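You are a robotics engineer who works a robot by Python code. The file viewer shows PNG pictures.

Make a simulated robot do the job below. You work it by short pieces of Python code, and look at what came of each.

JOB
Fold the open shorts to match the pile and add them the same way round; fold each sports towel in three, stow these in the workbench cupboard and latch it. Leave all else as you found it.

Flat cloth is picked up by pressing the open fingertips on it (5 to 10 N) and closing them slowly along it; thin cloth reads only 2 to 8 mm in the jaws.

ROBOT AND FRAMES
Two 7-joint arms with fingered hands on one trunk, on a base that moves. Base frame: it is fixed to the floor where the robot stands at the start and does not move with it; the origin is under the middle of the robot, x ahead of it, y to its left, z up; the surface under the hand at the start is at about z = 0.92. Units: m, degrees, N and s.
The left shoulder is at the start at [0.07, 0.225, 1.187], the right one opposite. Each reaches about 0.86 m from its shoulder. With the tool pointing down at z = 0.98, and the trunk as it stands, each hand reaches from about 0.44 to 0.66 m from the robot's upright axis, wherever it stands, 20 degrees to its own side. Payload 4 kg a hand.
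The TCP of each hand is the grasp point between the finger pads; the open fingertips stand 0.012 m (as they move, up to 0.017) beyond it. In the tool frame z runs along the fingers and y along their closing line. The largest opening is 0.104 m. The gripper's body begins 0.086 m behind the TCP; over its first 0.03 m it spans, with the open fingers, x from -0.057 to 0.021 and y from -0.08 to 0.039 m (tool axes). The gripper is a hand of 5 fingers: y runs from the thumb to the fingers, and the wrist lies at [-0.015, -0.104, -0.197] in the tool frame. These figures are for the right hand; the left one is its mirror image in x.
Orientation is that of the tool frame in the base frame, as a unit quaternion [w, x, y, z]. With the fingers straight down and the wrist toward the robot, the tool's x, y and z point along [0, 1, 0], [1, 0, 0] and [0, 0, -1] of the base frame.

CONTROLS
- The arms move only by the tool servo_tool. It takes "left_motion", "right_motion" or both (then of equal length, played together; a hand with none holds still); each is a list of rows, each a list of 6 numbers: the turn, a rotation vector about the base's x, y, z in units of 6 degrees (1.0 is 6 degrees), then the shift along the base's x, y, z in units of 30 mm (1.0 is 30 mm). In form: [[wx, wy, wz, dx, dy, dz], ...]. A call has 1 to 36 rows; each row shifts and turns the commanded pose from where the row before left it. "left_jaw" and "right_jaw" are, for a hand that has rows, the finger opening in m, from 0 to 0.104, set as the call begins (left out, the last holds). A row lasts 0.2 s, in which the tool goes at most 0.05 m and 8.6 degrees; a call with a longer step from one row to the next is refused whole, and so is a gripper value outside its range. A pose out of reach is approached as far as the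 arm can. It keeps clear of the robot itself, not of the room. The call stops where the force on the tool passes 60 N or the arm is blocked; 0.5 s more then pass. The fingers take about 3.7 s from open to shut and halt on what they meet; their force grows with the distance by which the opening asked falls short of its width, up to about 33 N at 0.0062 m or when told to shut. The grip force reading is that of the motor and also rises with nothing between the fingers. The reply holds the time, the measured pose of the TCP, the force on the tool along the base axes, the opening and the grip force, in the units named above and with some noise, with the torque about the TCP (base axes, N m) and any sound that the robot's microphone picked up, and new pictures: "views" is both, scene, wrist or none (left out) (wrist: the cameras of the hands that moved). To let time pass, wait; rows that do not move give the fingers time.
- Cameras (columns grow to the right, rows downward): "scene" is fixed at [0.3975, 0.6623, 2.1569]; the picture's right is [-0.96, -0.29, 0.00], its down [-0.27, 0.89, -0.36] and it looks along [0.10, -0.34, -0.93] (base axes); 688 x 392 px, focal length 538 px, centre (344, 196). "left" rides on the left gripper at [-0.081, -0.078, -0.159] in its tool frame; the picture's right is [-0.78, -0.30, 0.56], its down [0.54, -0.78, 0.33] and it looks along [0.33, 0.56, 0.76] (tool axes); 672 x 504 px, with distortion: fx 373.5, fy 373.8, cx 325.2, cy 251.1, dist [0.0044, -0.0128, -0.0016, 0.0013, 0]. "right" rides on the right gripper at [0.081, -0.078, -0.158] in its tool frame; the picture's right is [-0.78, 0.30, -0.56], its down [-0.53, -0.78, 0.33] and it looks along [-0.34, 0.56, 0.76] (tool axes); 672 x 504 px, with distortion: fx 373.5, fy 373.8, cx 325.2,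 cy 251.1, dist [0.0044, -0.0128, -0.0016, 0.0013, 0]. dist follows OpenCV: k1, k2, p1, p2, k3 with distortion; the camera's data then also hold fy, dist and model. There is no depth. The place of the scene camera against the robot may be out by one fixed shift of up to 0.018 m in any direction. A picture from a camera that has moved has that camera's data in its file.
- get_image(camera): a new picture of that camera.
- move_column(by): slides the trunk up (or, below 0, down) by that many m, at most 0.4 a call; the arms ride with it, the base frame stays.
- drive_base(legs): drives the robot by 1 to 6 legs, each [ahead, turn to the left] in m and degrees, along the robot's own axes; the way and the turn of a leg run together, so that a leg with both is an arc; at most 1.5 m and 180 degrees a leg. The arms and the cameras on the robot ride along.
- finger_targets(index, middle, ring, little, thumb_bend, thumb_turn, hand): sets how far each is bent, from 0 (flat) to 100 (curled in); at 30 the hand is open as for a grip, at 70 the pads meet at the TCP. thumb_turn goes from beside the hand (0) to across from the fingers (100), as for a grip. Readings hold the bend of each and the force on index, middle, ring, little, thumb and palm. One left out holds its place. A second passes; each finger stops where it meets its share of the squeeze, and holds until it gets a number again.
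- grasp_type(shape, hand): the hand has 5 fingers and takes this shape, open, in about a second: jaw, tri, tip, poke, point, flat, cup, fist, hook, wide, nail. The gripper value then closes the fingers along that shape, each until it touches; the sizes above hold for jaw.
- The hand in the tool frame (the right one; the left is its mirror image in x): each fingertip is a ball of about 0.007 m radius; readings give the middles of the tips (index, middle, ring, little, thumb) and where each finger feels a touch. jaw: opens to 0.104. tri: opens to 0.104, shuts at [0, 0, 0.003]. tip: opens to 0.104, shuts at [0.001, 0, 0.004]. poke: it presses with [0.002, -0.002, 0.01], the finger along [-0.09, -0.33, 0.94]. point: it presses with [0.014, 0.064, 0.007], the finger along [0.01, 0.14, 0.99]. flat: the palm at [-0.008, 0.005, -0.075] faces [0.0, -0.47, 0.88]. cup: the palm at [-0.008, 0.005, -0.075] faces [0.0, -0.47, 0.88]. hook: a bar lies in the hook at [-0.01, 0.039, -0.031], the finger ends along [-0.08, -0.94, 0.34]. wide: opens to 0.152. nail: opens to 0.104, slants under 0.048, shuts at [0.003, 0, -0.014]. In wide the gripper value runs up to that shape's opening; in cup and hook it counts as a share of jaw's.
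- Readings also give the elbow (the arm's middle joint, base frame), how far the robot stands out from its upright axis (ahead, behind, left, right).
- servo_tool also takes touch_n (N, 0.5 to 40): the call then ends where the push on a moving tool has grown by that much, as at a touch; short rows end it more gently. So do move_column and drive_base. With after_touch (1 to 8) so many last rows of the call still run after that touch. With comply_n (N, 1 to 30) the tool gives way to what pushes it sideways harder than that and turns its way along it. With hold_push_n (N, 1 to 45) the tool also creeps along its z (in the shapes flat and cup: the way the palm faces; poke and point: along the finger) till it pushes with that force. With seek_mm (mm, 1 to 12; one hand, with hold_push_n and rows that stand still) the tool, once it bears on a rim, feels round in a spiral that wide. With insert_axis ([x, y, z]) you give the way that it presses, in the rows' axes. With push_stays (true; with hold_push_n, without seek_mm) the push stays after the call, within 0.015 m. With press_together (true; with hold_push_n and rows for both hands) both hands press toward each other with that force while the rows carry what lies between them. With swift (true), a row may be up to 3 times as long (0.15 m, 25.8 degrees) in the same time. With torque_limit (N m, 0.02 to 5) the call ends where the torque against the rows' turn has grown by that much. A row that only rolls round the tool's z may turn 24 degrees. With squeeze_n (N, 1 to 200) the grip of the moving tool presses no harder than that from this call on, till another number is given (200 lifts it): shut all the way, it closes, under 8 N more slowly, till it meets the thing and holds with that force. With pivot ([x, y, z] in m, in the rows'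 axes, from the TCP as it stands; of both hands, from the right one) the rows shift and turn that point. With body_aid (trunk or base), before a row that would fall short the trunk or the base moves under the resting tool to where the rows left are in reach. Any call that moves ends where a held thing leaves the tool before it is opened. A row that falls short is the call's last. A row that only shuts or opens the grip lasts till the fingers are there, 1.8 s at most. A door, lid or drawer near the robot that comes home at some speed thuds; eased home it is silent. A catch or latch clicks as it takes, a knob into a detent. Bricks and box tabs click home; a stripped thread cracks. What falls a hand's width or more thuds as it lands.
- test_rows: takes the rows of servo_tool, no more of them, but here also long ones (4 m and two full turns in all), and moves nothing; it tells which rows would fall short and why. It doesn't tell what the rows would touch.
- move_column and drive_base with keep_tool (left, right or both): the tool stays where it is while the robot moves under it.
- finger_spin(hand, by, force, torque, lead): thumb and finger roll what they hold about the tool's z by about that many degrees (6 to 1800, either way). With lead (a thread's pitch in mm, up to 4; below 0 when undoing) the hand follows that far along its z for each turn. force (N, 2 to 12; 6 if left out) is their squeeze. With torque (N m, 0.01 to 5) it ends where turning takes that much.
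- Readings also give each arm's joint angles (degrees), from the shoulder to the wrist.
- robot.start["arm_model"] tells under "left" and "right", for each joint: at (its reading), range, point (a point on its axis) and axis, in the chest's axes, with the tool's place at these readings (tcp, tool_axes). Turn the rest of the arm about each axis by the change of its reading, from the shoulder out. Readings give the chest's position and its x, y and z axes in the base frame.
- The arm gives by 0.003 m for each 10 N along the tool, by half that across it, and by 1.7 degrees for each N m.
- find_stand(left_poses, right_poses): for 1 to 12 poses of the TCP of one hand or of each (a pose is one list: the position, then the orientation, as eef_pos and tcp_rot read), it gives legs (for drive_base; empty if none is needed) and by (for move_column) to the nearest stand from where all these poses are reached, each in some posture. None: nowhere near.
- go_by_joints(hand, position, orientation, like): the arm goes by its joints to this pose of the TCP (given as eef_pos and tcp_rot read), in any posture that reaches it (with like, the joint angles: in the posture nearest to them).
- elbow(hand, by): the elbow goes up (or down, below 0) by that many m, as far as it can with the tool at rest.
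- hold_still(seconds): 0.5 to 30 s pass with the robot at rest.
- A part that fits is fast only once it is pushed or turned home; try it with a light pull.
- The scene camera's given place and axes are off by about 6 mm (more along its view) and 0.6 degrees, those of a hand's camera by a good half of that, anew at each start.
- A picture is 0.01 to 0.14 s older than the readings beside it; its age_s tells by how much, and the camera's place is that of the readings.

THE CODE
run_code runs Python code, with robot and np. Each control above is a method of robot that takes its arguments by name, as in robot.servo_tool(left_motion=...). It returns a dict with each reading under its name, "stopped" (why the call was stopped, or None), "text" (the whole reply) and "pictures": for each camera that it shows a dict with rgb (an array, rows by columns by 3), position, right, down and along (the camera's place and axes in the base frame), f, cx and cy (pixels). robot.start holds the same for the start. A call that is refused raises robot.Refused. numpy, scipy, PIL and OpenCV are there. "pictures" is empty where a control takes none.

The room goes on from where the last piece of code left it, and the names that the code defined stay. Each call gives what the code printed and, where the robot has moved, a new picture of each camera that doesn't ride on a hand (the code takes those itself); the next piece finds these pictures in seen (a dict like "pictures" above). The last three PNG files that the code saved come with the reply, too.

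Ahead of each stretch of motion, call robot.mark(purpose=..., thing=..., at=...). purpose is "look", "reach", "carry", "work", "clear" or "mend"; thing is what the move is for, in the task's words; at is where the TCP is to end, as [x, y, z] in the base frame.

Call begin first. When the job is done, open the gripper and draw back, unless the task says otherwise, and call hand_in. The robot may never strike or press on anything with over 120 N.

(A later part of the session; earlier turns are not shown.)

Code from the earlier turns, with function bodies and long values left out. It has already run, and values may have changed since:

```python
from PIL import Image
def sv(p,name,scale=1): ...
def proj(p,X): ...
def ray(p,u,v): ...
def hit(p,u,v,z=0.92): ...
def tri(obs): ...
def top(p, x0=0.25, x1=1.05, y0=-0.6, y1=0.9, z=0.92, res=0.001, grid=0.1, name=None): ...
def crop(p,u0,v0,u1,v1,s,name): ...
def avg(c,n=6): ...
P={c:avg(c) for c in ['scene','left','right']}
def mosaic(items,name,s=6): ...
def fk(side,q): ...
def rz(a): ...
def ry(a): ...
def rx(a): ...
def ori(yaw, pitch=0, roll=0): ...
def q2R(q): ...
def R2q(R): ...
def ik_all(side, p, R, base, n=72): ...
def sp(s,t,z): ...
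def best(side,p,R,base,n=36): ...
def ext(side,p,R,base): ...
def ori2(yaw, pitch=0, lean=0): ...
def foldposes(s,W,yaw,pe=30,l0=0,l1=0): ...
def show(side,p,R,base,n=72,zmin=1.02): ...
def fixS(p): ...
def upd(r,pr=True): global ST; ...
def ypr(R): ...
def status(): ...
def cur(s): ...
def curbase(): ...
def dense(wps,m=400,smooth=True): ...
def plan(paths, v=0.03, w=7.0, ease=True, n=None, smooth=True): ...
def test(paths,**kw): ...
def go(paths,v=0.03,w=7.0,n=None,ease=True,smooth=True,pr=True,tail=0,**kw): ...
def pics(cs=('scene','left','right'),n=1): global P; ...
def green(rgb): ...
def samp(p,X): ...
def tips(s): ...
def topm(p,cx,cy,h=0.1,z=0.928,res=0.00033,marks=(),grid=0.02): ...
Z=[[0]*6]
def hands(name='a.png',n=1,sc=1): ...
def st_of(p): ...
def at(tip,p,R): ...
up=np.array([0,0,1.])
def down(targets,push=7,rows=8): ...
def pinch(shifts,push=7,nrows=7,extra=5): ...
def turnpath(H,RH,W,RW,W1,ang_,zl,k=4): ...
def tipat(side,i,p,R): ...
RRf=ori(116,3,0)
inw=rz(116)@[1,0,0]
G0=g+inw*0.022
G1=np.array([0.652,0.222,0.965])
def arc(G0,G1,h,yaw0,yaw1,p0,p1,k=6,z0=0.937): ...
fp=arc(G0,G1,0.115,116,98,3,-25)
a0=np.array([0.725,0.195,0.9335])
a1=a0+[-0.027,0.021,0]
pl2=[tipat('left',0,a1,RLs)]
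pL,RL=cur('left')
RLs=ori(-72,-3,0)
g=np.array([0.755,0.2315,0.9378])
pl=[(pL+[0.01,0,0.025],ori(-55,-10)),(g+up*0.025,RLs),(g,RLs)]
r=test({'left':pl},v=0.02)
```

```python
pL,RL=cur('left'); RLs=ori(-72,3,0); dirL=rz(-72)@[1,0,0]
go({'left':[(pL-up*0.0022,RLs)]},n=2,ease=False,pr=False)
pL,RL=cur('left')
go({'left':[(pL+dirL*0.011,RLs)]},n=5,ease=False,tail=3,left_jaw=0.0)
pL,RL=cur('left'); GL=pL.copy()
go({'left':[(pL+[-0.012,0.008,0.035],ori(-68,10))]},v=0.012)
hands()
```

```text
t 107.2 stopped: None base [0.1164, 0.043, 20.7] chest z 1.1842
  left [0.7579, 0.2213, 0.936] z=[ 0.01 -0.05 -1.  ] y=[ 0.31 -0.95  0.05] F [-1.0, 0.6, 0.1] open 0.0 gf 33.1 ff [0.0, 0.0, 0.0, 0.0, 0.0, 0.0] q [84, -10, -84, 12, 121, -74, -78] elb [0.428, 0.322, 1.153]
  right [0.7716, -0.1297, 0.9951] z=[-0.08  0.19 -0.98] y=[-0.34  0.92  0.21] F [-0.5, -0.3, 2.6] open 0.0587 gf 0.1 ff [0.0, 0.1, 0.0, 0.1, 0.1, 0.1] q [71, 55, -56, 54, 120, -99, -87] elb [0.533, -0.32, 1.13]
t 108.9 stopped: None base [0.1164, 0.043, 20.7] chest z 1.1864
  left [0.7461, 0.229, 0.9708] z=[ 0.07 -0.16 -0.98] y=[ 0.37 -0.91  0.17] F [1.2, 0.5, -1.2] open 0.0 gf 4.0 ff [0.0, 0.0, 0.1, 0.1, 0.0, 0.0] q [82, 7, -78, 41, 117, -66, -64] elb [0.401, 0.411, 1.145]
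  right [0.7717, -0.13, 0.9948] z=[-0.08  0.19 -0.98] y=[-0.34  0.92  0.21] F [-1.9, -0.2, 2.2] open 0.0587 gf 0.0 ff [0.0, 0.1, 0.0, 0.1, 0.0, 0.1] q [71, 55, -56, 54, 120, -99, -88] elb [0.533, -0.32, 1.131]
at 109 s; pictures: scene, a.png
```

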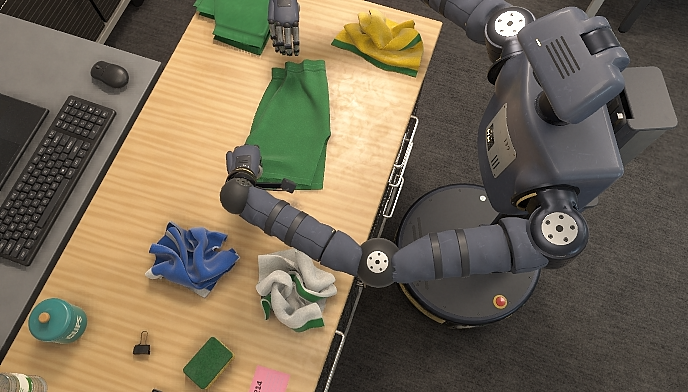

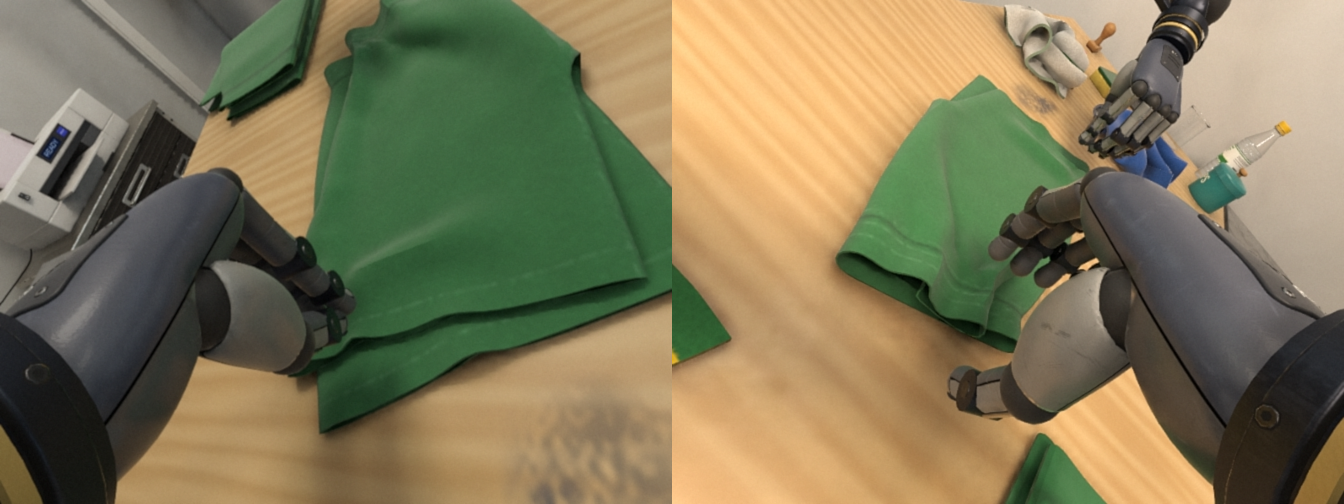

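```python
RLs=ori(-62,0,0); dirL=rz(-62)@[1,0,0]
go({'left':[(np.array([0.742,0.207,0.955]),RLs),(np.array([0.742,0.207,0.941]),RLs)]},n=7,left_jaw=0.032,pr=False)
upd(robot.servo_tool(left_motion=Z*7,hold_push_n=4)); print(tips('left'))
pinch({'left':[0,0]},push=4,nrows=5,extra=3)
pL,RL=cur('left'); GL=pL.copy()
go({'left':[(pL+[-0.010,0.006,0.035],ori(-58,8))]},v=0.012)
hands()
```

```text
t 112.9 stopped: None base [0.1164, 0.043, 20.7] chest z 1.1864
  left [0.7424, 0.2071, 0.9357] z=[ 0.01 -0.   -1.  ] y=[ 0.47 -0.88  0.  ] F [-1.5, 1.0, 2.9] open 0.032 gf 0.1 ff [0.1, 0.1, 0.1, 0.0, 0.0, 0.0] q [83, 4, -85, 45, 109, -61, -49] elb [0.408, 0.395, 1.146]
  right [0.7714, -0.13, 0.9951] z=[-0.08  0.19 -0.98] y=[-0.34  0.92  0.21] F [-1.8, -0.4, 2.3] open 0.0587 gf 0.0 ff [0.1, 0.0, 0.0, 0.1, 0.1, 0.0] q [71, 55, -56, 54, 120, -99, -88] elb [0.533, -0.32, 1.131]
[[0.7469 0.1852 0.9322]
 [0.7639 0.1916 0.9317]
 [0.7785 0.1988 0.9359]
 [0.791  0.2034 0.9481]
 [0.7317 0.2285 0.9325]]
t 116.2 stopped: None base [0.1164, 0.043, 20.7] chest z 1.1864
  left [0.7416, 0.2073, 0.9347] z=[ 0.01  0.   -1.  ] y=[ 0.47 -0.88  0.  ] F [-1.0, 0.0, 4.7] open 0.0 gf 33.2 ff [0.0, 0.0, 0.0, 0.1, 0.0, 0.0] q [82, 4, -85, 45, 108, -61, -49] elb [0.408, 0.396, 1.145]
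  right [0.7714, -0.1302, 0.9951] z=[-0.08  0.19 -0.98] y=[-0.34  0.92  0.21] F [-1.6, -0.4, 2.3] open 0.0587 gf 0.0 ff [0.1, 0.0, 0.0, 0.0, 0.0, 0.0] q [71, 55, -56, 54, 120, -99, -88] elb [0.533, -0.32, 1.131]
t 117.9 stopped: None base [0.1164, 0.043, 20.7] chest z 1.1864
  left [0.7323, 0.2138, 0.9683] z=[ 0.07 -0.12 -0.99] y=[ 0.52 -0.84  0.14] F [0.3, -1.0, -0.4] open 0.0 gf 32.5 ff [0.0, 0.1, 0.0, 0.1, 0.0, 0.0] q [82, 13, -81, 58, 108, -56, -42] elb [0.385, 0.442, 1.143]
  right [0.7716, -0.1301, 0.995] z=[-0.08  0.19 -0.98] y=[-0.34  0.92  0.21] F [-1.7, -0.6, 1.8] open 0.0587 gf 0.1 ff [0.1, 0.1, 0.0, 0.0, 0.0, 0.0] q [71, 55, -56, 54, 120, -99, -88] elb [0.533, -0.32, 1.131]
at 120 s; pictures: scene, a.png
```

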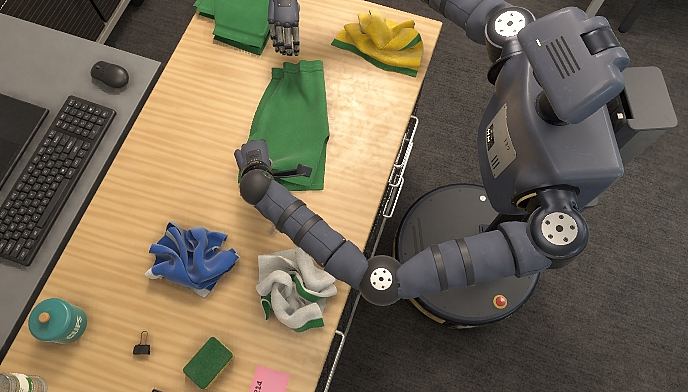

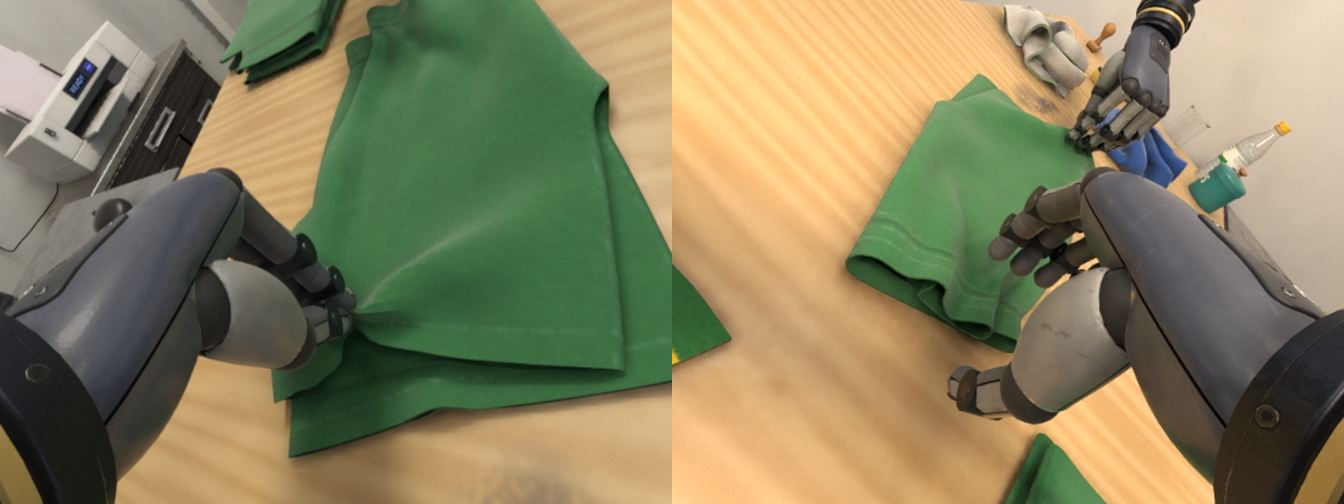

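```python
pL,RL=cur('left')
go({'left':[(np.array([0.712,0.212,0.975]),ori(-53,8)),(np.array([0.708,0.212,0.942]),ori(-52,5))]},v=0.01)
hands(n=2); top(P['scene'],0.55,0.9,-0.2,0.35,z=0.93,res=0.0005,grid=0.05,name='b.png');
```

```text
t 122.5 stopped: None base [0.1164, 0.043, 20.7] chest z 1.1855
  left [0.7081, 0.2115, 0.9426] z=[ 0.05 -0.07 -1.  ] y=[ 0.61 -0.79  0.09] F [-1.6, 0.3, 1.4] open 0.0 gf 33.2 ff [0.1, 0.0, 0.1, 0.0, 0.1, 0.0] q [83, 17, -88, 70, 101, -49, -27] elb [0.372, 0.464, 1.147]
  right [0.7718, -0.13, 0.9949] z=[-0.08  0.19 -0.98] y=[-0.34  0.92  0.21] F [-1.6, -0.9, 2.1] open 0.0587 gf 0.1 ff [0.0, 0.1, 0.0, 0.1, 0.0, 0.1] q [71, 55, -56, 54, 120, -99, -88] elb [0.533, -0.32, 1.131]
at 123 s; pictures: scene, a.png, b.png
```

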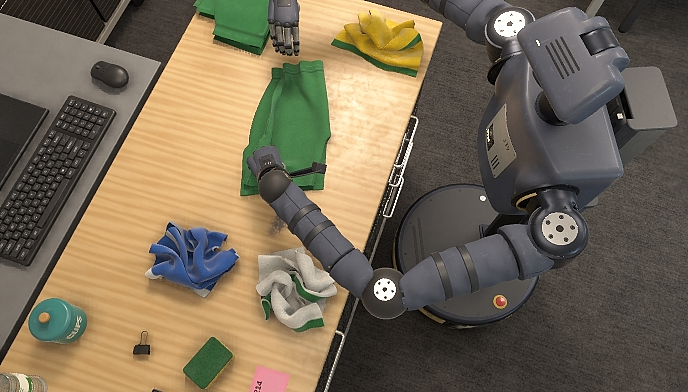

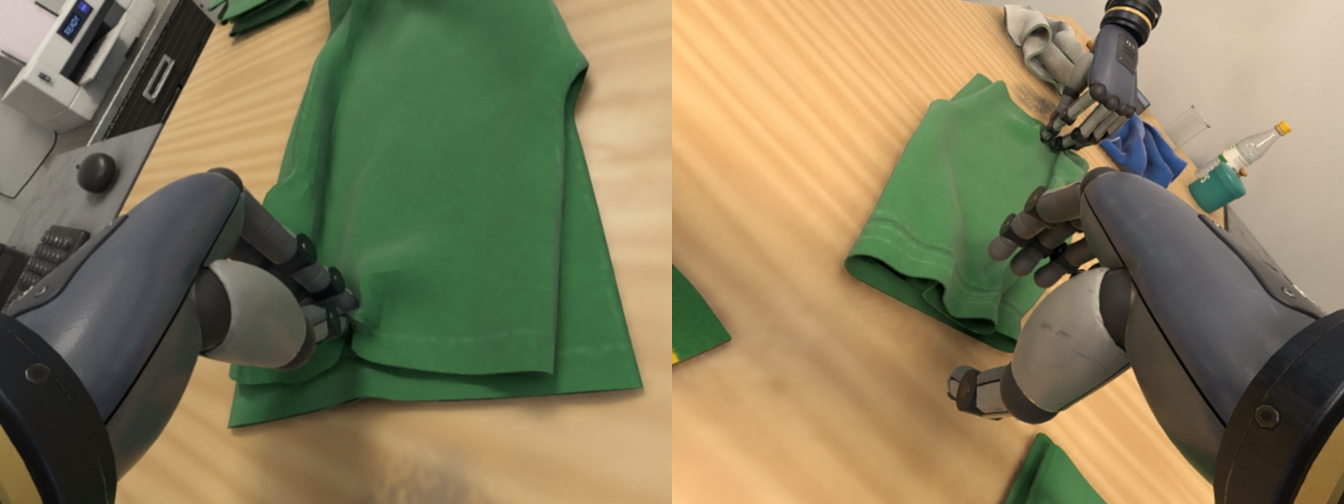

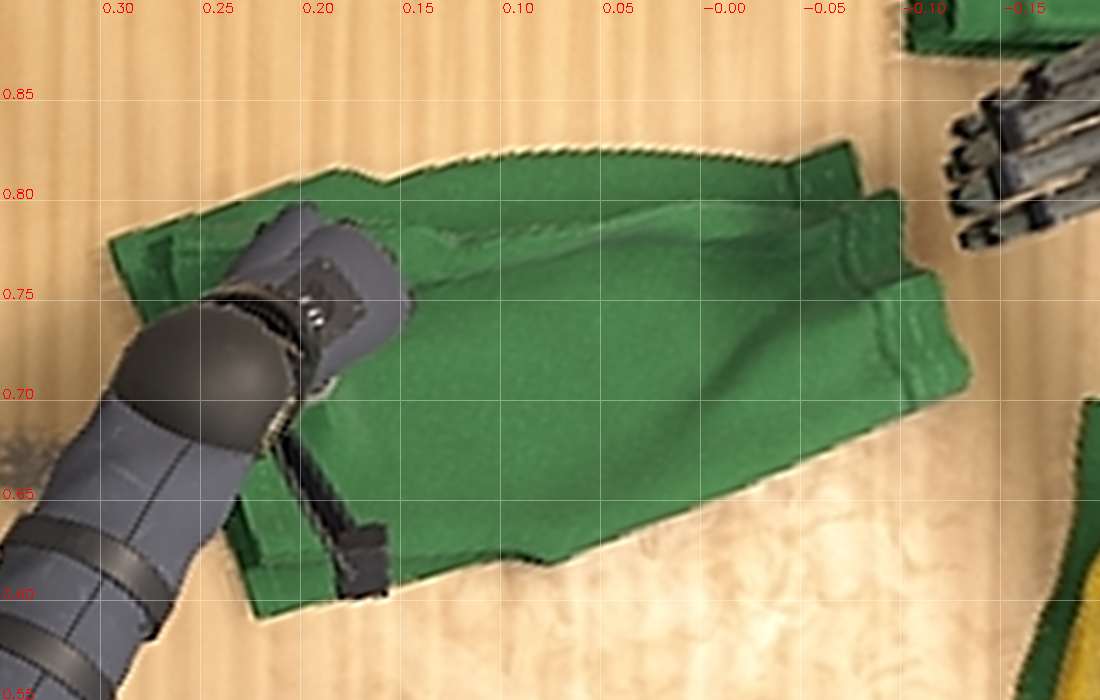

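```python
pL,RL=cur('left')
RRs=ori(70,-14,0)
b0=np.array([0.715,0.075,0.934]); b1=np.array([0.835,0.11,0.934])
pr=[(np.array([0.74,-0.03,1.01]),ori(90,0)),tipat('right',0,b0+up*0.05,RRs)]
RLs=ori(-55,-12,0)
a0=np.array([0.715,0.19,0.934]); a1=np.array([0.60,0.175,0.934])
go({'left':[(pL+up*0.001,RL)]},n=4,ease=False,left_jaw=0.04,pr=False)
go({'left':[(pL+up*0.012,RL),tipat('left',0,a0,RLs)]},v=0.01,w=4,pr=False)
pl=[tipat('left',0,a1,RLs)]
go({'left':pl},v=0.013)
pl=[(pl[0][0]+[-0.02,0.04,0.06],RLs),(np.array([0.52,0.40,1.11]),ori(-15))]
r=test({'left':pl,'right':pr},v=0.035)
if 'every row' in r['text']:
    go({'left':pl,'right':pr},v=0.035)
hands(n=2); top(P['scene'],0.55,0.9,-0.2,0.35,z=0.93,res=0.0005,grid=0.05,name='b.png');
```

```text
t 128.9 stopped: None base [0.1164, 0.043, 20.7] chest z 1.1859
  left [0.5896, 0.1994, 0.9437] z=[-0.12  0.17 -0.98] y=[ 0.56 -0.8  -0.21] F [0.4, 0.4, 1.0] open 0.0403 gf 0.1 ff [0.0, 0.1, 0.1, 0.0, 0.0, 0.0] q [92, 22, -98, 94, 93, -58, -4] elb [0.359, 0.486, 1.196]
  right [0.7717, -0.1299, 0.995] z=[-0.08  0.19 -0.98] y=[-0.34  0.92  0.21] F [-1.6, -0.8, 0.6] open 0.0587 gf 0.0 ff [0.0, 0.1, 0.0, 0.0, 0.1, 0.1] q [71, 55, -56, 54, 120, -99, -88] elb [0.533, -0.32, 1.131]
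12 rows: every row is in reach
left fingertips at the last pose, as now bent (base frame): [[0.544, 0.387, 1.106], [0.548, 0.403, 1.106], [0.553, 0.42, 1.11], [0.56, 0.434, 1.122], [0.492, 0.407, 1.107]]
right fingertips at the last pose, as now bent (base frame): [[0.716, 0.075, 0.984], [0.731, 0.068, 0.984], [0.747, 0.064, 0.988], [0.763, 0.064, 0.999], [0.697, 0.004, 1.004]]
t 131.9 stopped: None base [0.1164, 0.043, 20.7] chest z 1.1867
  left [0.5192, 0.4, 1.1104] z=[-0.   -0.01 -1.  ] y=[ 0.96 -0.26 -0.  ] F [-0.7, -1.2, -0.9] open 0.0403 gf 0.0 ff [0.0, 0.0, 0.0, 0.0, 0.0, 0.0] q [109, 61, -91, 114, 93, -66, 21] elb [0.161, 0.599, 1.245]
  right [0.7096, 0.0393, 0.997] z=[-0.08 -0.23 -0.97] y=[ 0.34  0.91 -0.24] F [0.8, -1.1, 2.5] open 0.0587 gf 0.0 ff [0.0, 0.0, 0.0, 0.0, 0.1, 0.1] q [79, 49, -70, 95, 85, -79, -5] elb [0.557, -0.282, 1.15]
at 132 s; pictures: scene, a.png, b.png
```

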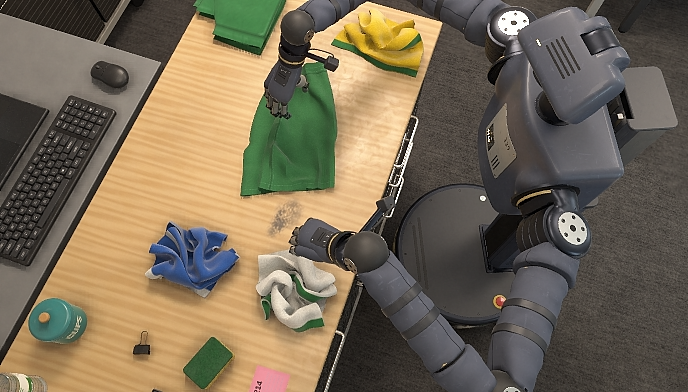

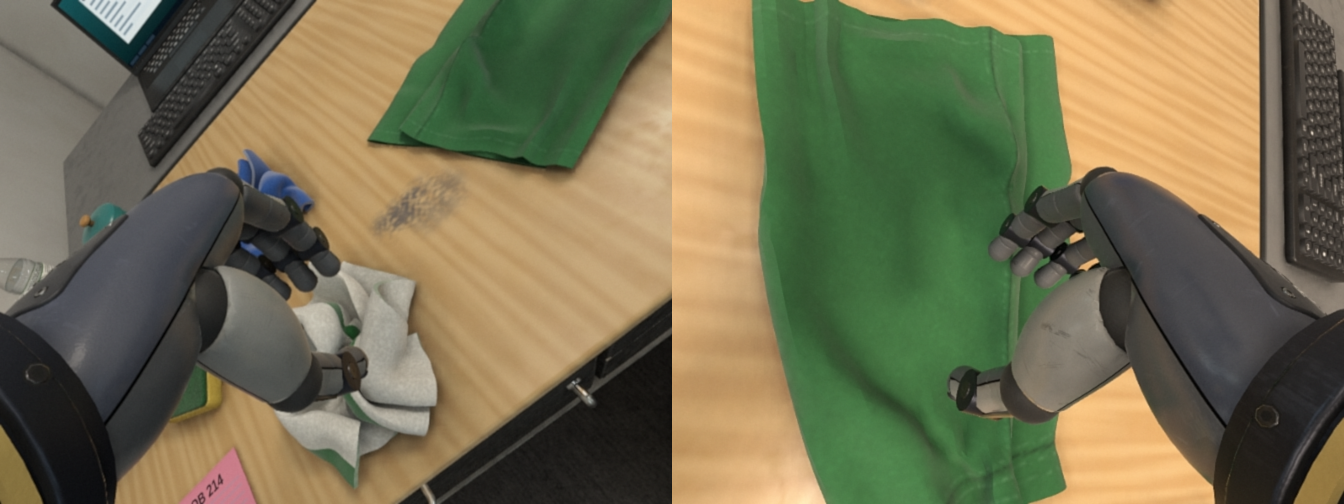

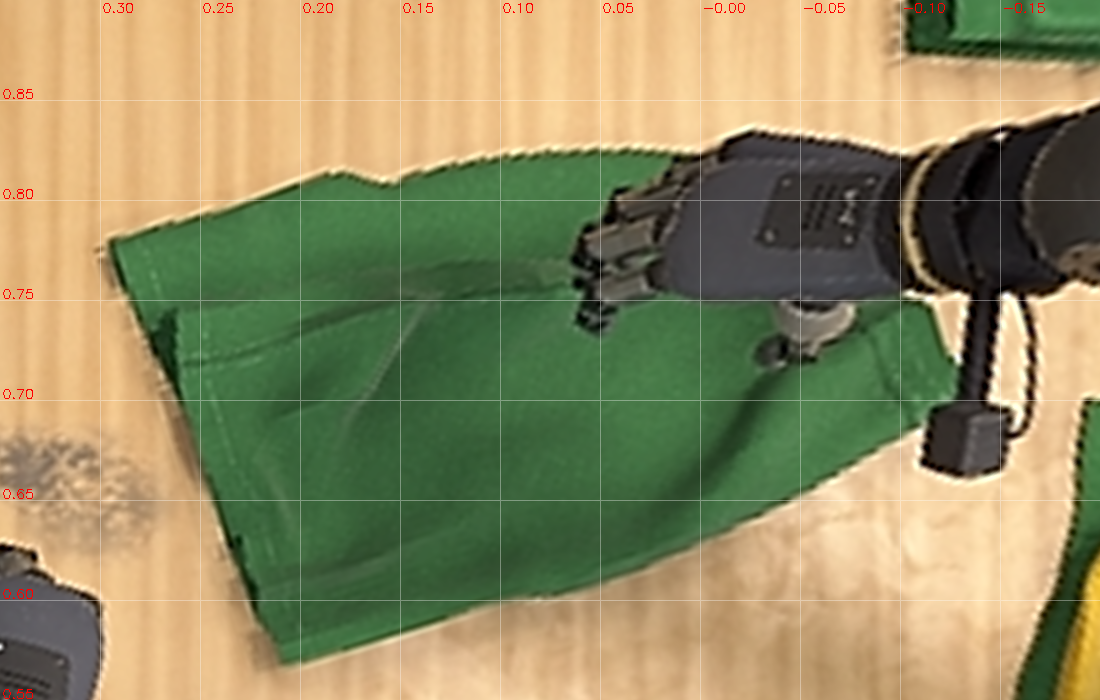

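```python
RRs=ori(20,0,0)
g=np.array([0.756,0.16,0.941])
pr=[(g+[-0.01,-0.02,0.04],ori(30,-3)),(g,RRs)]
r=test({'right':pr+[(g+[0.05,0.018,0.005],ori(20,-10))]},v=0.025)
if 'every row' in r['text']:
    robot.mark(purpose='mend',thing='shorts, upper side seam',at=[0.803,0.178,0.942])
    go({'right':pr},v=0.022,right_jaw=0.032,pr=False)
    upd(robot.servo_tool(right_motion=Z*6,hold_push_n=4)); print(tips('right'))
    hands(); Image.fromarray(topm(P['right'],0.74,0.18,z=0.93,marks=tips('right'))).save('b.png')
```

```text
13 rows: every row is in reach
right fingertips at the last pose, as now bent (base frame): [[0.838, 0.196, 0.936], [0.843, 0.18, 0.936], [0.849, 0.165, 0.94], [0.859, 0.153, 0.951], [0.771, 0.164, 0.951]]
t 135.9 stopped: None base [0.1164, 0.043, 20.7] chest z 1.1873
  left [0.5193, 0.3999, 1.1101] z=[-0.   -0.01 -1.  ] y=[ 0.96 -0.26 -0.  ] F [-1.0, -1.1, -0.9] open 0.0403 gf 0.2 ff [0.0, 0.0, 0.1, 0.0, 0.1, 0.1] q [109, 61, -91, 114, 93, -66, 21] elb [0.161, 0.599, 1.246]
  right [0.755, 0.1602, 0.9408] z=[-0.  0. -1.] y=[ 0.94  0.35 -0.  ] F [0.8, 0.8, 3.6] open 0.0307 gf 0.0 ff [0.0, 0.0, 0.0, 0.0, 0.0, 0.0] q [75, 31, -77, 91, 46, -76, 60] elb [0.579, -0.188, 1.115]
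[[0.7743 0.1731 0.9362]
 [0.7802 0.1577 0.9367]
 [0.787  0.1427 0.9399]
 [0.7944 0.1288 0.9534]
 [0.7325 0.1519 0.9383]]
at 136 s; pictures: scene, a.png, b.png
```

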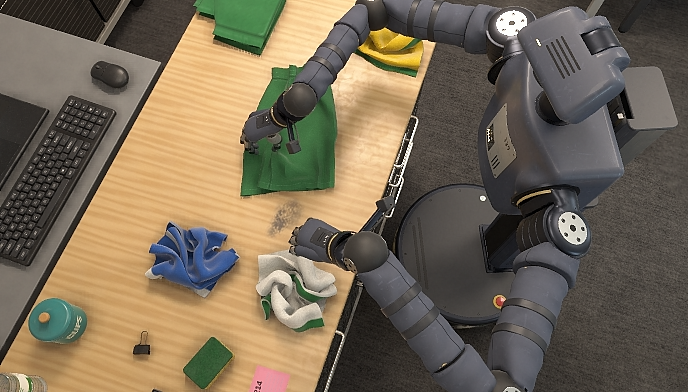

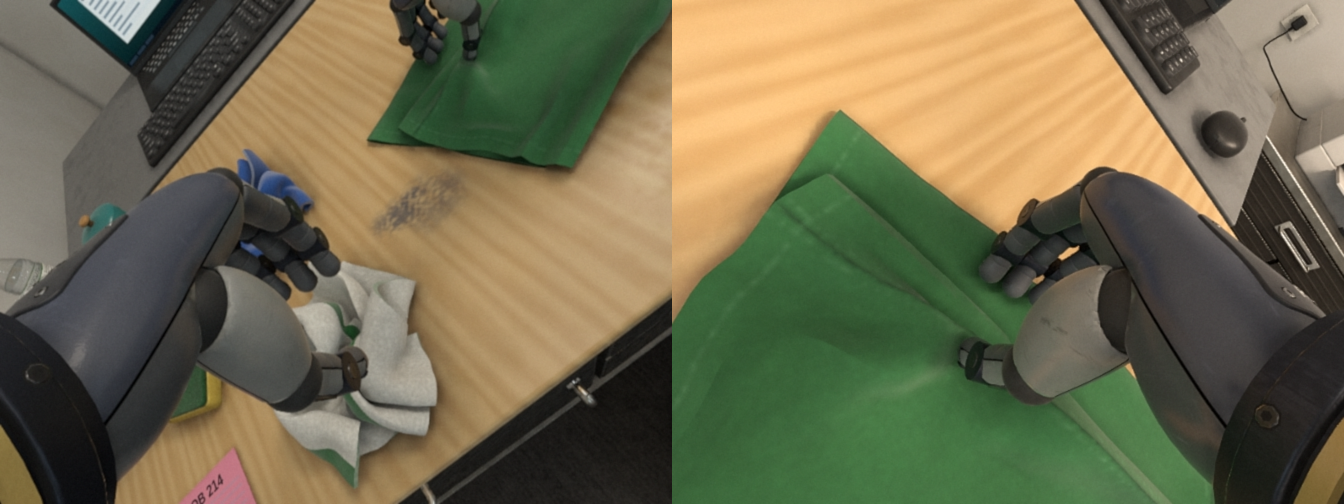

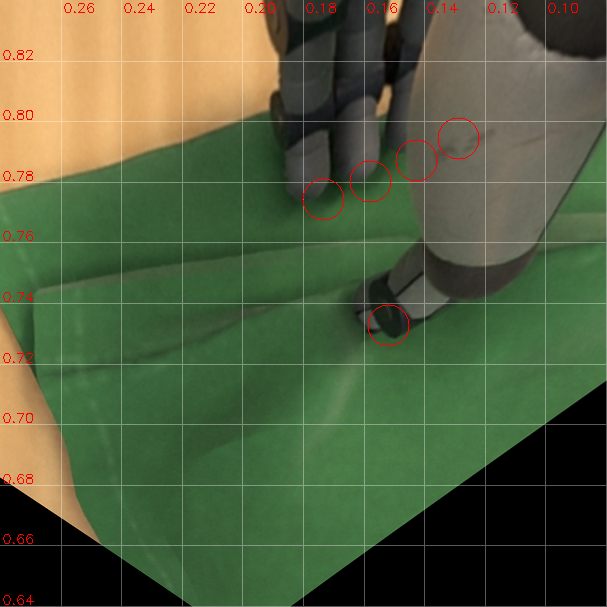

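```python
pR,RR=cur('right'); dR=rz(20)@[1,0,0]
go({'right':[(pR-up*0.004-dR*0.002,RR)]},n=2,ease=False,pr=False)
pR,RR=cur('right')
go({'right':[(pR-dR*0.004,RR)]},n=5,ease=False,tail=3,right_jaw=0.0)
pR,RR=cur('right')
go({'right':[(pR+dR*0.01+up*0.01,ori(20,-5)),(pR+dR*0.056+up*0.007,ori(20,-15))]},v=0.008,w=3)
hands(n=2); top(P['scene'],0.55,0.9,-0.2,0.35,z=0.93,res=0.0005,grid=0.05,name='b.png');
```

```text
t 140.0 stopped: None base [0.1164, 0.043, 20.7] chest z 1.1873
  left [0.5193, 0.3999, 1.1101] z=[-0.   -0.01 -1.  ] y=[ 0.96 -0.26 -0.  ] F [-0.8, -1.1, -1.1] open 0.0403 gf 0.0 ff [0.1, 0.1, 0.0, 0.0, 0.0, 0.0] q [109, 61, -91, 114, 93, -66, 21] elb [0.161, 0.599, 1.246]
  right [0.75, 0.1579, 0.9358] z=[-0.  0. -1.] y=[ 0.94  0.35 -0.  ] F [1.0, 1.6, 2.4] open 0.0 gf 33.2 ff [0.1, 0.0, 0.0, 0.0, 0.1, 0.0] q [74, 32, -77, 92, 45, -76, 61] elb [0.578, -0.192, 1.112]
t 142.9 stopped: None base [0.1164, 0.043, 20.7] chest z 1.1873
  left [0.5193, 0.3999, 1.1101] z=[-0.   -0.01 -1.  ] y=[ 0.96 -0.26 -0.  ] F [-0.8, -0.8, -0.7] open 0.0403 gf 0.1 ff [0.0, 0.0, 0.1, 0.0, 0.0, 0.0] q [109, 61, -91, 114, 93, -66, 21] elb [0.161, 0.599, 1.246]
  right [0.8024, 0.1773, 0.9435] z=[-0.24 -0.08 -0.97] y=[ 0.91  0.33 -0.25] F [-0.2, -1.2, 2.1] open 0.0 gf 2.8 ff [0.0, 0.1, 0.0, 0.0, 0.0, 0.0] q [79, 18, -73, 59, 60, -78, 40] elb [0.584, -0.111, 1.134]
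at 143 s; pictures: scene, a.png, b.png
```

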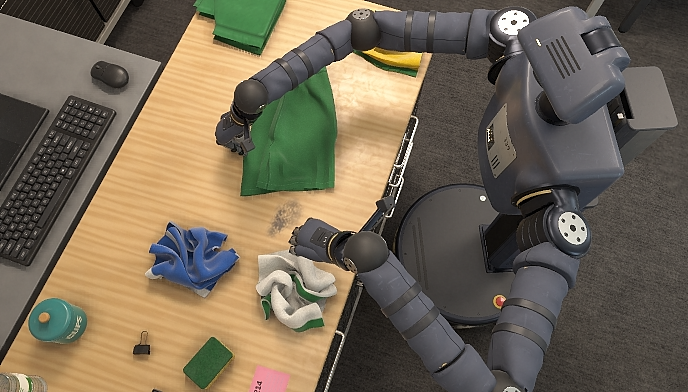

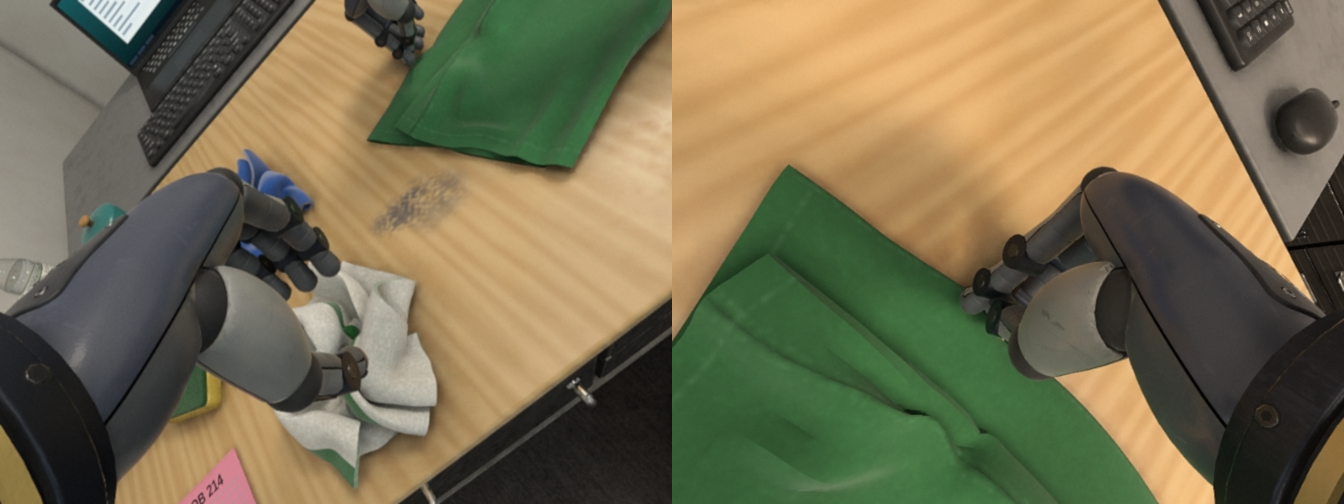

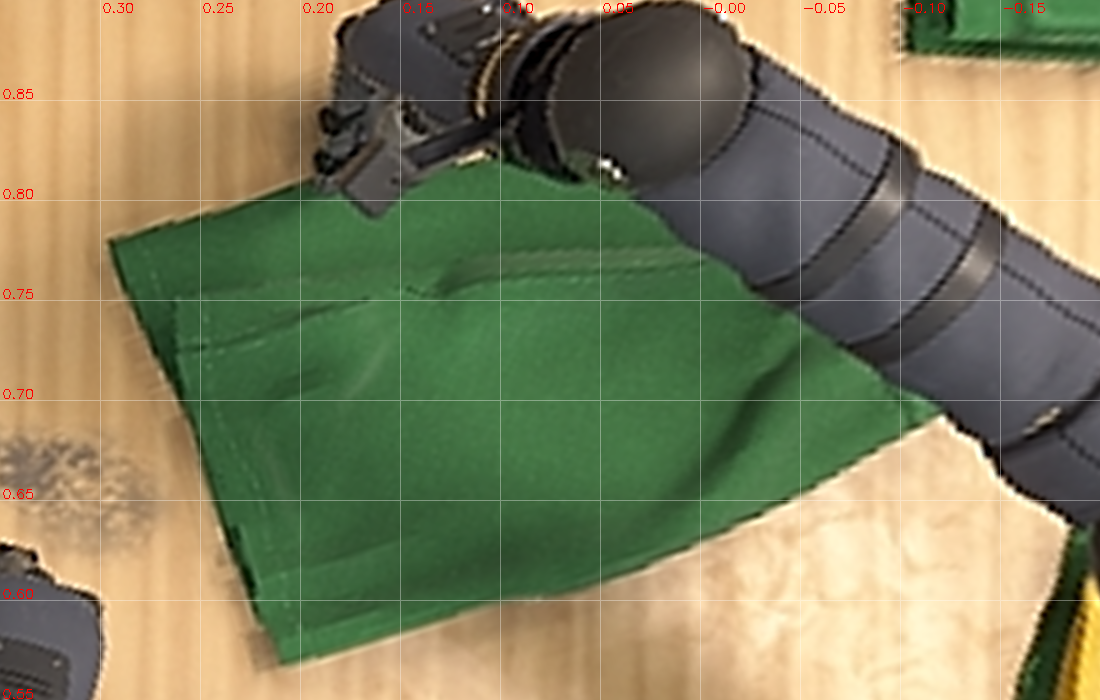

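```python
pR,RR=cur('right'); RRs=ori(15,0,0); dR=rz(15)@[1,0,0]
g=np.array([0.729,0.168,0.939])
go({'right':[(pR+[-0.015,0,0.02],ori(18,-8)),(g+up*0.022,RRs),(g,RRs)]},v=0.018,right_jaw=0.034,pr=False)
upd(robot.servo_tool(right_motion=Z*7,hold_push_n=7)); print(tips('right'))
pinch({'right':[0,0]},push=7,nrows=5,extra=3)
pR,RR=cur('right')
go({'right':[(pR+dR*0.008+up*0.01,ori(16,-4)),(pR+dR*0.03+up*0.009,ori(18,-8))]},v=0.008,w=3)
hands(n=2); top(P['scene'],0.55,0.9,-0.2,0.35,z=0.93,res=0.0005,grid=0.05,name='b.png');
```

```text
t 147.0 stopped: None base [0.1164, 0.043, 20.7] chest z 1.1861
  left [0.5187, 0.3997, 1.1103] z=[-0.   -0.01 -1.  ] y=[ 0.96 -0.26 -0.  ] F [-0.8, -0.6, -0.8] open 0.0403 gf 0.0 ff [0.1, 0.1, 0.1, 0.0, 0.0, 0.0] q [109, 61, -91, 114, 93, -66, 21] elb [0.161, 0.599, 1.245]
  right [0.7289, 0.1681, 0.9345] z=[-0.01 -0.   -1.  ] y=[ 0.97  0.26 -0.01] F [-1.0, -0.5, 5.8] open 0.0347 gf 0.0 ff [0.1, 0.0, 0.0, 0.1, 0.1, 0.0] q [74, 30, -78, 94, 42, -82, 70] elb [0.579, -0.178, 1.11]
[[0.7498 0.1799 0.9301]
 [0.7543 0.1634 0.9302]
 [0.7589 0.1486 0.9333]
 [0.7668 0.1332 0.9473]
 [0.7049 0.1617 0.9312]]
t 150.9 stopped: None base [0.1164, 0.043, 20.7] chest z 1.1861
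  left [0.5185, 0.3999, 1.1104] z=[-0.   -0.01 -1.  ] y=[ 0.96 -0.26 -0.  ] F [-0.8, 0.1, -0.3] open 0.0403 gf 0.0 ff [0.0, 0.0, 0.0, 0.0, 0.0, 0.0] q [109, 61, -91, 114, 93, -66, 21] elb [0.161, 0.599, 1.245]
  right [0.7285, 0.1686, 0.9357] z=[-0.01 -0.   -1.  ] y=[ 0.97  0.26 -0.01] F [-0.9, 0.8, 7.7] open 0.0 gf 33.2 ff [0.1, 0.0, 0.0, 0.1, 0.0, 0.0] q [74, 30, -78, 95, 42, -82, 70] elb [0.579, -0.178, 1.11]
t 152.6 stopped: None base [0.1164, 0.043, 20.7] chest z 1.186
  left [0.5193, 0.3998, 1.1102] z=[-0.   -0.01 -1.  ] y=[ 0.96 -0.26 -0.  ] F [-0.7, 0.0, 0.1] open 0.0403 gf 0.2 ff [0.0, 0.1, 0.1, 0.1, 0.0, 0.1] q [109, 61, -91, 114, 93, -66, 21] elb [0.161, 0.599, 1.245]
  right [0.7575, 0.1749, 0.941] z=[-0.13 -0.05 -0.99] y=[ 0.94  0.3  -0.14] F [0.2, -1.1, 4.1] open 0.0 gf 32.8 ff [0.0, 0.0, 0.1, 0.0, 0.1, 0.0] q [77, 25, -75, 81, 52, -80, 56] elb [0.583, -0.153, 1.12]
at 153 s; pictures: scene, a.png, b.png
```

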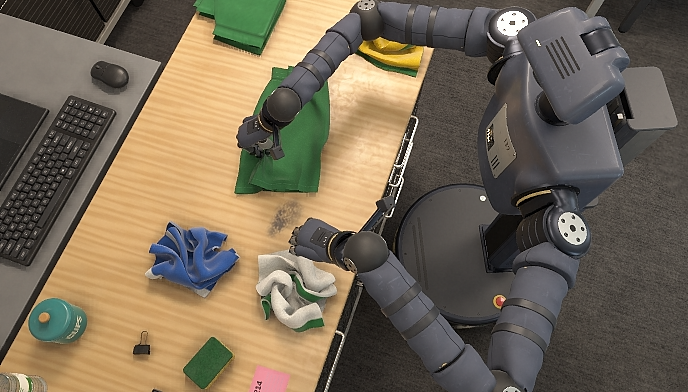

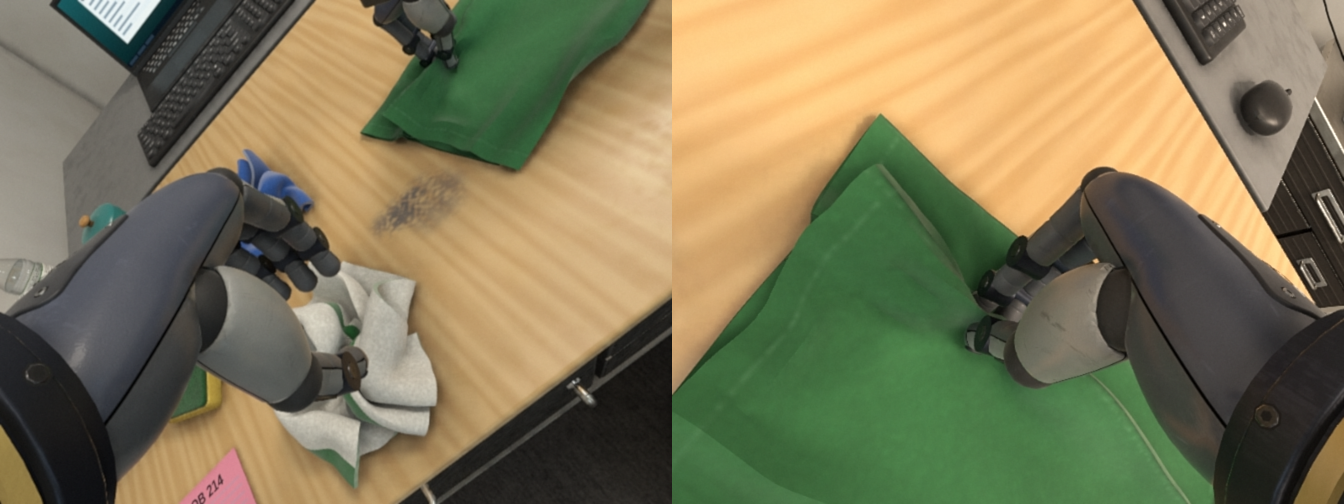

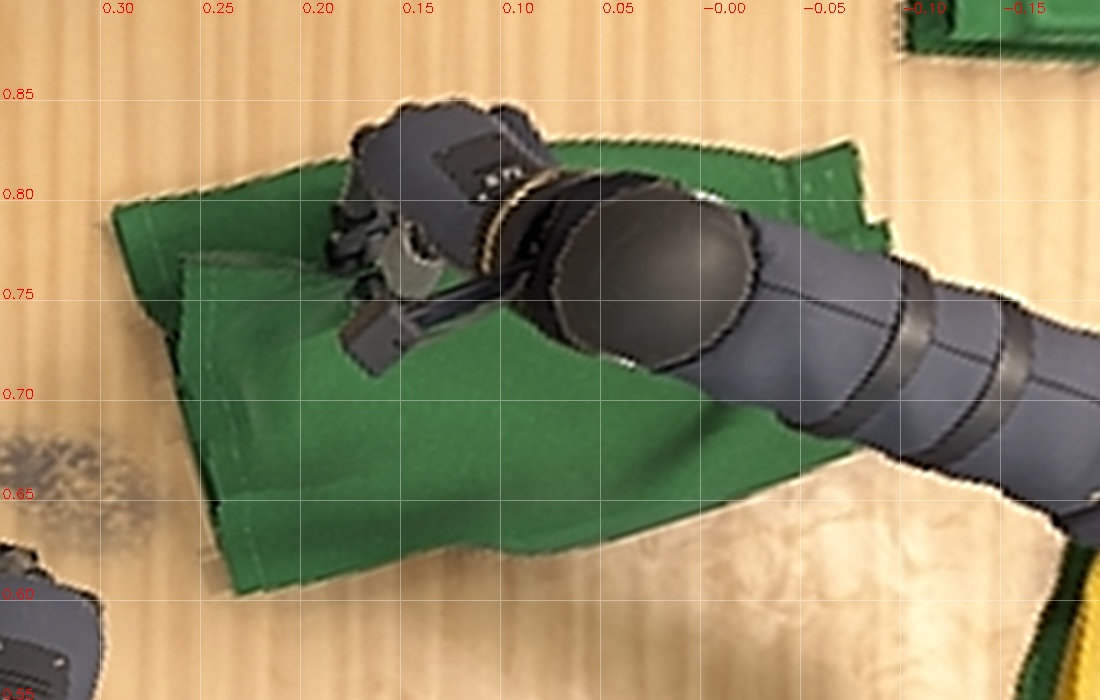

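```python
pR,RR=cur('right')
go({'right':[(pR-up*0.003,ori(17,0))]},n=2,ease=False,pr=False)
pR,RR=cur('right')
go({'right':[(pR+dR*0.017,RR)]},n=8,ease=False,right_jaw=0.045,pr=False)
pR,RR=cur('right')
robot.mark(purpose='reach',thing='shorts, waistband',at=[0.765,-0.11,1.0])
go({'right':[(pR+dR*0.012+up*0.03,RR),(np.array([0.78,0.03,1.03]),ori(70,0)),(np.array([0.765,-0.115,1.0]),ori(112,6))]},v=0.035)
hands(n=2); top(P['scene'],0.55,0.9,-0.2,0.35,z=0.93,res=0.0005,grid=0.05,name='b.png');
```

```text
t 159.4 stopped: None base [0.1164, 0.043, 20.7] chest z 1.187
  left [0.5192, 0.3998, 1.1102] z=[-0.   -0.01 -1.  ] y=[ 0.96 -0.26 -0.  ] F [-1.5, 0.6, 1.4] open 0.0403 gf 0.0 ff [0.1, 0.0, 0.0, 0.1, 0.1, 0.1] q [109, 61, -91, 114, 93, -66, 21] elb [0.161, 0.599, 1.246]
  right [0.7653, -0.1152, 0.9996] z=[-0.04  0.1  -0.99] y=[-0.37  0.92  0.11] F [1.8, -1.7, 1.5] open 0.0442 gf 0.1 ff [0.0, 0.0, 0.1, 0.0, 0.0, 0.1] q [72, 55, -57, 61, 116, -98, -83] elb [0.534, -0.319, 1.135]
at 159 s; pictures: scene, a.png, b.png
```

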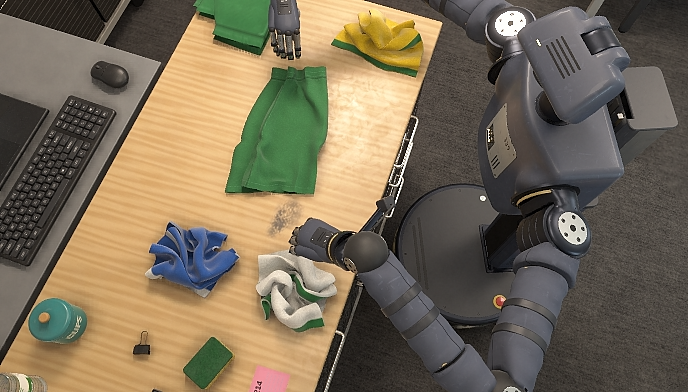

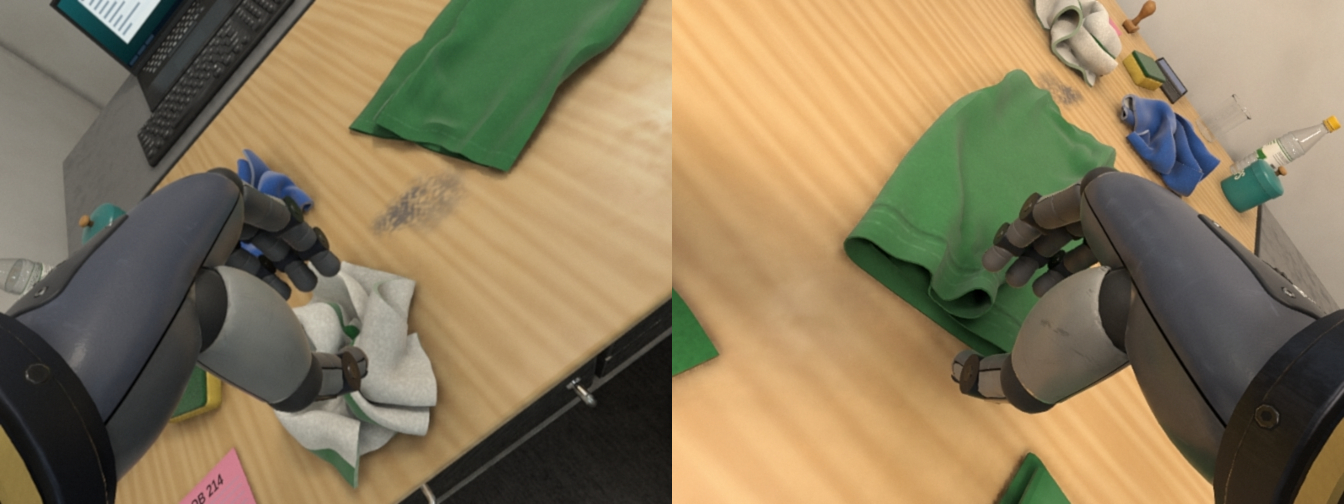

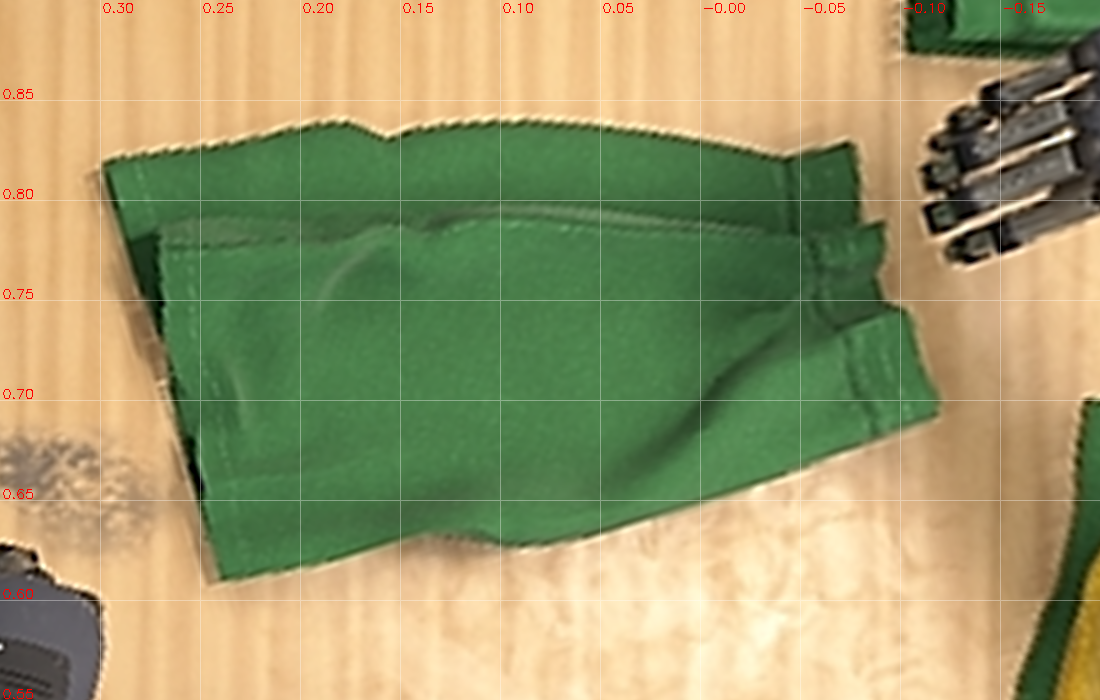

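```python
RRs=ori(20,-27,0); RLs=ori(-2,-27,0)
b=(0.1164,0.043,0.7,1.187)
for p in ([0.765,0.235,0.947],[0.81,0.255,0.947]): show('left',p,RLs,b); show('left',p,ori(-2,-15,0),b)
for p in ([0.762,-0.02,0.947],[0.812,-0.01,0.947]): show('right',p,RRs,b); show('right',p,ori(20,-15,0),b)
```

```text
left [0.765 0.235 0.947] ext 0.579 m 23 [  93.   25.  -99.   58.  -89.   76. -149.] elb [0.49 0.4  1.2 ]
left [0.765 0.235 0.947] ext 0.579 m 42 [  95.   25. -105.   58.   96.  -73.   30.] elb [0.49 0.39 1.21]
left [0.765 0.235 0.947] ext 0.533 m 35 [  97.   32. -106.   75.  -96.   63. -137.] elb [0.47 0.43 1.22]
left [0.765 0.235 0.947] ext 0.533 m 47 [  94.   33. -100.   75.   81.  -66.   42.] elb [0.47 0.44 1.2 ]
left [0.81  0.255 0.947] ext 0.624 m 9 [ 98. -14. 127.  34.  59.  69. 162.] elb [0.51 0.21 1.22]
left [0.81  0.255 0.947] ext 0.624 m 32 [ 85.  16. -79.  34.  77. -82.  15.] elb [0.51 0.34 1.16]
left [0.81  0.255 0.947] ext 0.578 m 23 [  96.   27. -107.   59.  -90.   62. -149.] elb [0.48 0.4  1.21]
left [0.81  0.255 0.947] ext 0.578 m 48 [ 90.  28. -95.  59.  82. -67.  31.] elb [0.48 0.41 1.19]
right [ 0.762 -0.02   0.947] ext 0.593 m 13 [  91.   11.  -97.   52.  -89.   77. -159.] elb [ 0.52 -0.22  1.19]
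right [ 0.762 -0.02   0.947] ext 0.593 m 35 [ 89.  12. -92.  52.  87. -79.  21.] elb [ 0.52 -0.22  1.18]
right [ 0.762 -0.02   0.947] ext 0.547 m 25 [  98.   19. -109.   70.  -89.   59. -147.] elb [ 0.51 -0.27  1.23]
right [ 0.762 -0.02   0.947] ext 0.547 m 44 [ 87.  21. -88.  70.  75. -71.  32.] elb [ 0.51 -0.28  1.17]
right [ 0.812 -0.01   0.947] none ext 0.644
right [ 0.812 -0.01   0.947] ext 0.598 m 13 [  93.   11. -102.   49.  -88.   63. -159.] elb [ 0.52 -0.22  1.2 ]
right [ 0.812 -0.01   0.947] ext 0.598 m 34 [ 89.  11. -92.  49.  83. -67.  21.] elb [ 0.52 -0.22  1.18]
at 159 s; pictures: none, as the robot has not moved
```

```python
robot.mark(purpose='mend',thing='shorts, upper side seam',at=[0.78,-0.02,0.985])
go({'right':[(np.array([0.78,-0.015,0.99]),RRs)]},v=0.03,w=8,right_jaw=0.05,pr=False)
upd(robot.drive_base(legs=[[0,-17]],keep_tool='right'))
go({'left':[(np.array([0.78,0.235,0.99]),RLs)]},v=0.03,left_jaw=0.05)
hands(n=2)
Image.fromarray(np.hstack([topm(P['left'],0.77,0.22,z=0.94,marks=tips('left')),topm(P['right'],0.77,-0.01,z=0.94,marks=tips('right'))])).save('b.png')
```

```text
t 166.0 stopped: None base [0.1135, 0.0436, 3.7] chest z 1.1861
  left [0.6061, 0.2667, 1.1102] z=[ 0.   -0.01 -1.  ] y=[ 0.84 -0.54  0.01] F [-1.0, -0.3, 0.1] open 0.0403 gf 0.0 ff [0.0, 0.0, 0.0, 0.0, 0.1, 0.1] q [109, 61, -90, 114, 93, -66, 21] elb [0.321, 0.562, 1.243]
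  right [0.7804, -0.0136, 0.9902] z=[-0.42 -0.16 -0.89] y=[ 0.84  0.31 -0.45] F [-0.6, 0.3, 3.6] open 0.0488 gf 0.1 ff [0.1, 0.0, 0.1, 0.0, 0.0, 0.0] q [88, 12, -78, 48, 77, -88, 18] elb [0.529, -0.205, 1.178]
t 168.3 stopped: None base [0.1134, 0.0436, 3.8] chest z 1.187
  left [0.7804, 0.2348, 0.9893] z=[-0.45  0.02 -0.89] y=[ 0.89 -0.03 -0.46] F [-2.4, 1.8, 1.7] open 0.0488 gf 0.0 ff [0.0, 0.0, 0.0, 0.0, 0.1, 0.0] q [95, 16, -98, 44, 94, -80, 23] elb [0.488, 0.362, 1.214]
  right [0.7808, -0.0133, 0.9899] z=[-0.42 -0.16 -0.89] y=[ 0.84  0.31 -0.45] F [-0.2, 0.3, 3.6] open 0.0488 gf 0.2 ff [0.1, 0.0, 0.0, 0.0, 0.1, 0.0] q [88, 12, -78, 48, 77, -88, 18] elb [0.529, -0.204, 1.178]
at 168 s; pictures: scene, a.png, b.png
```

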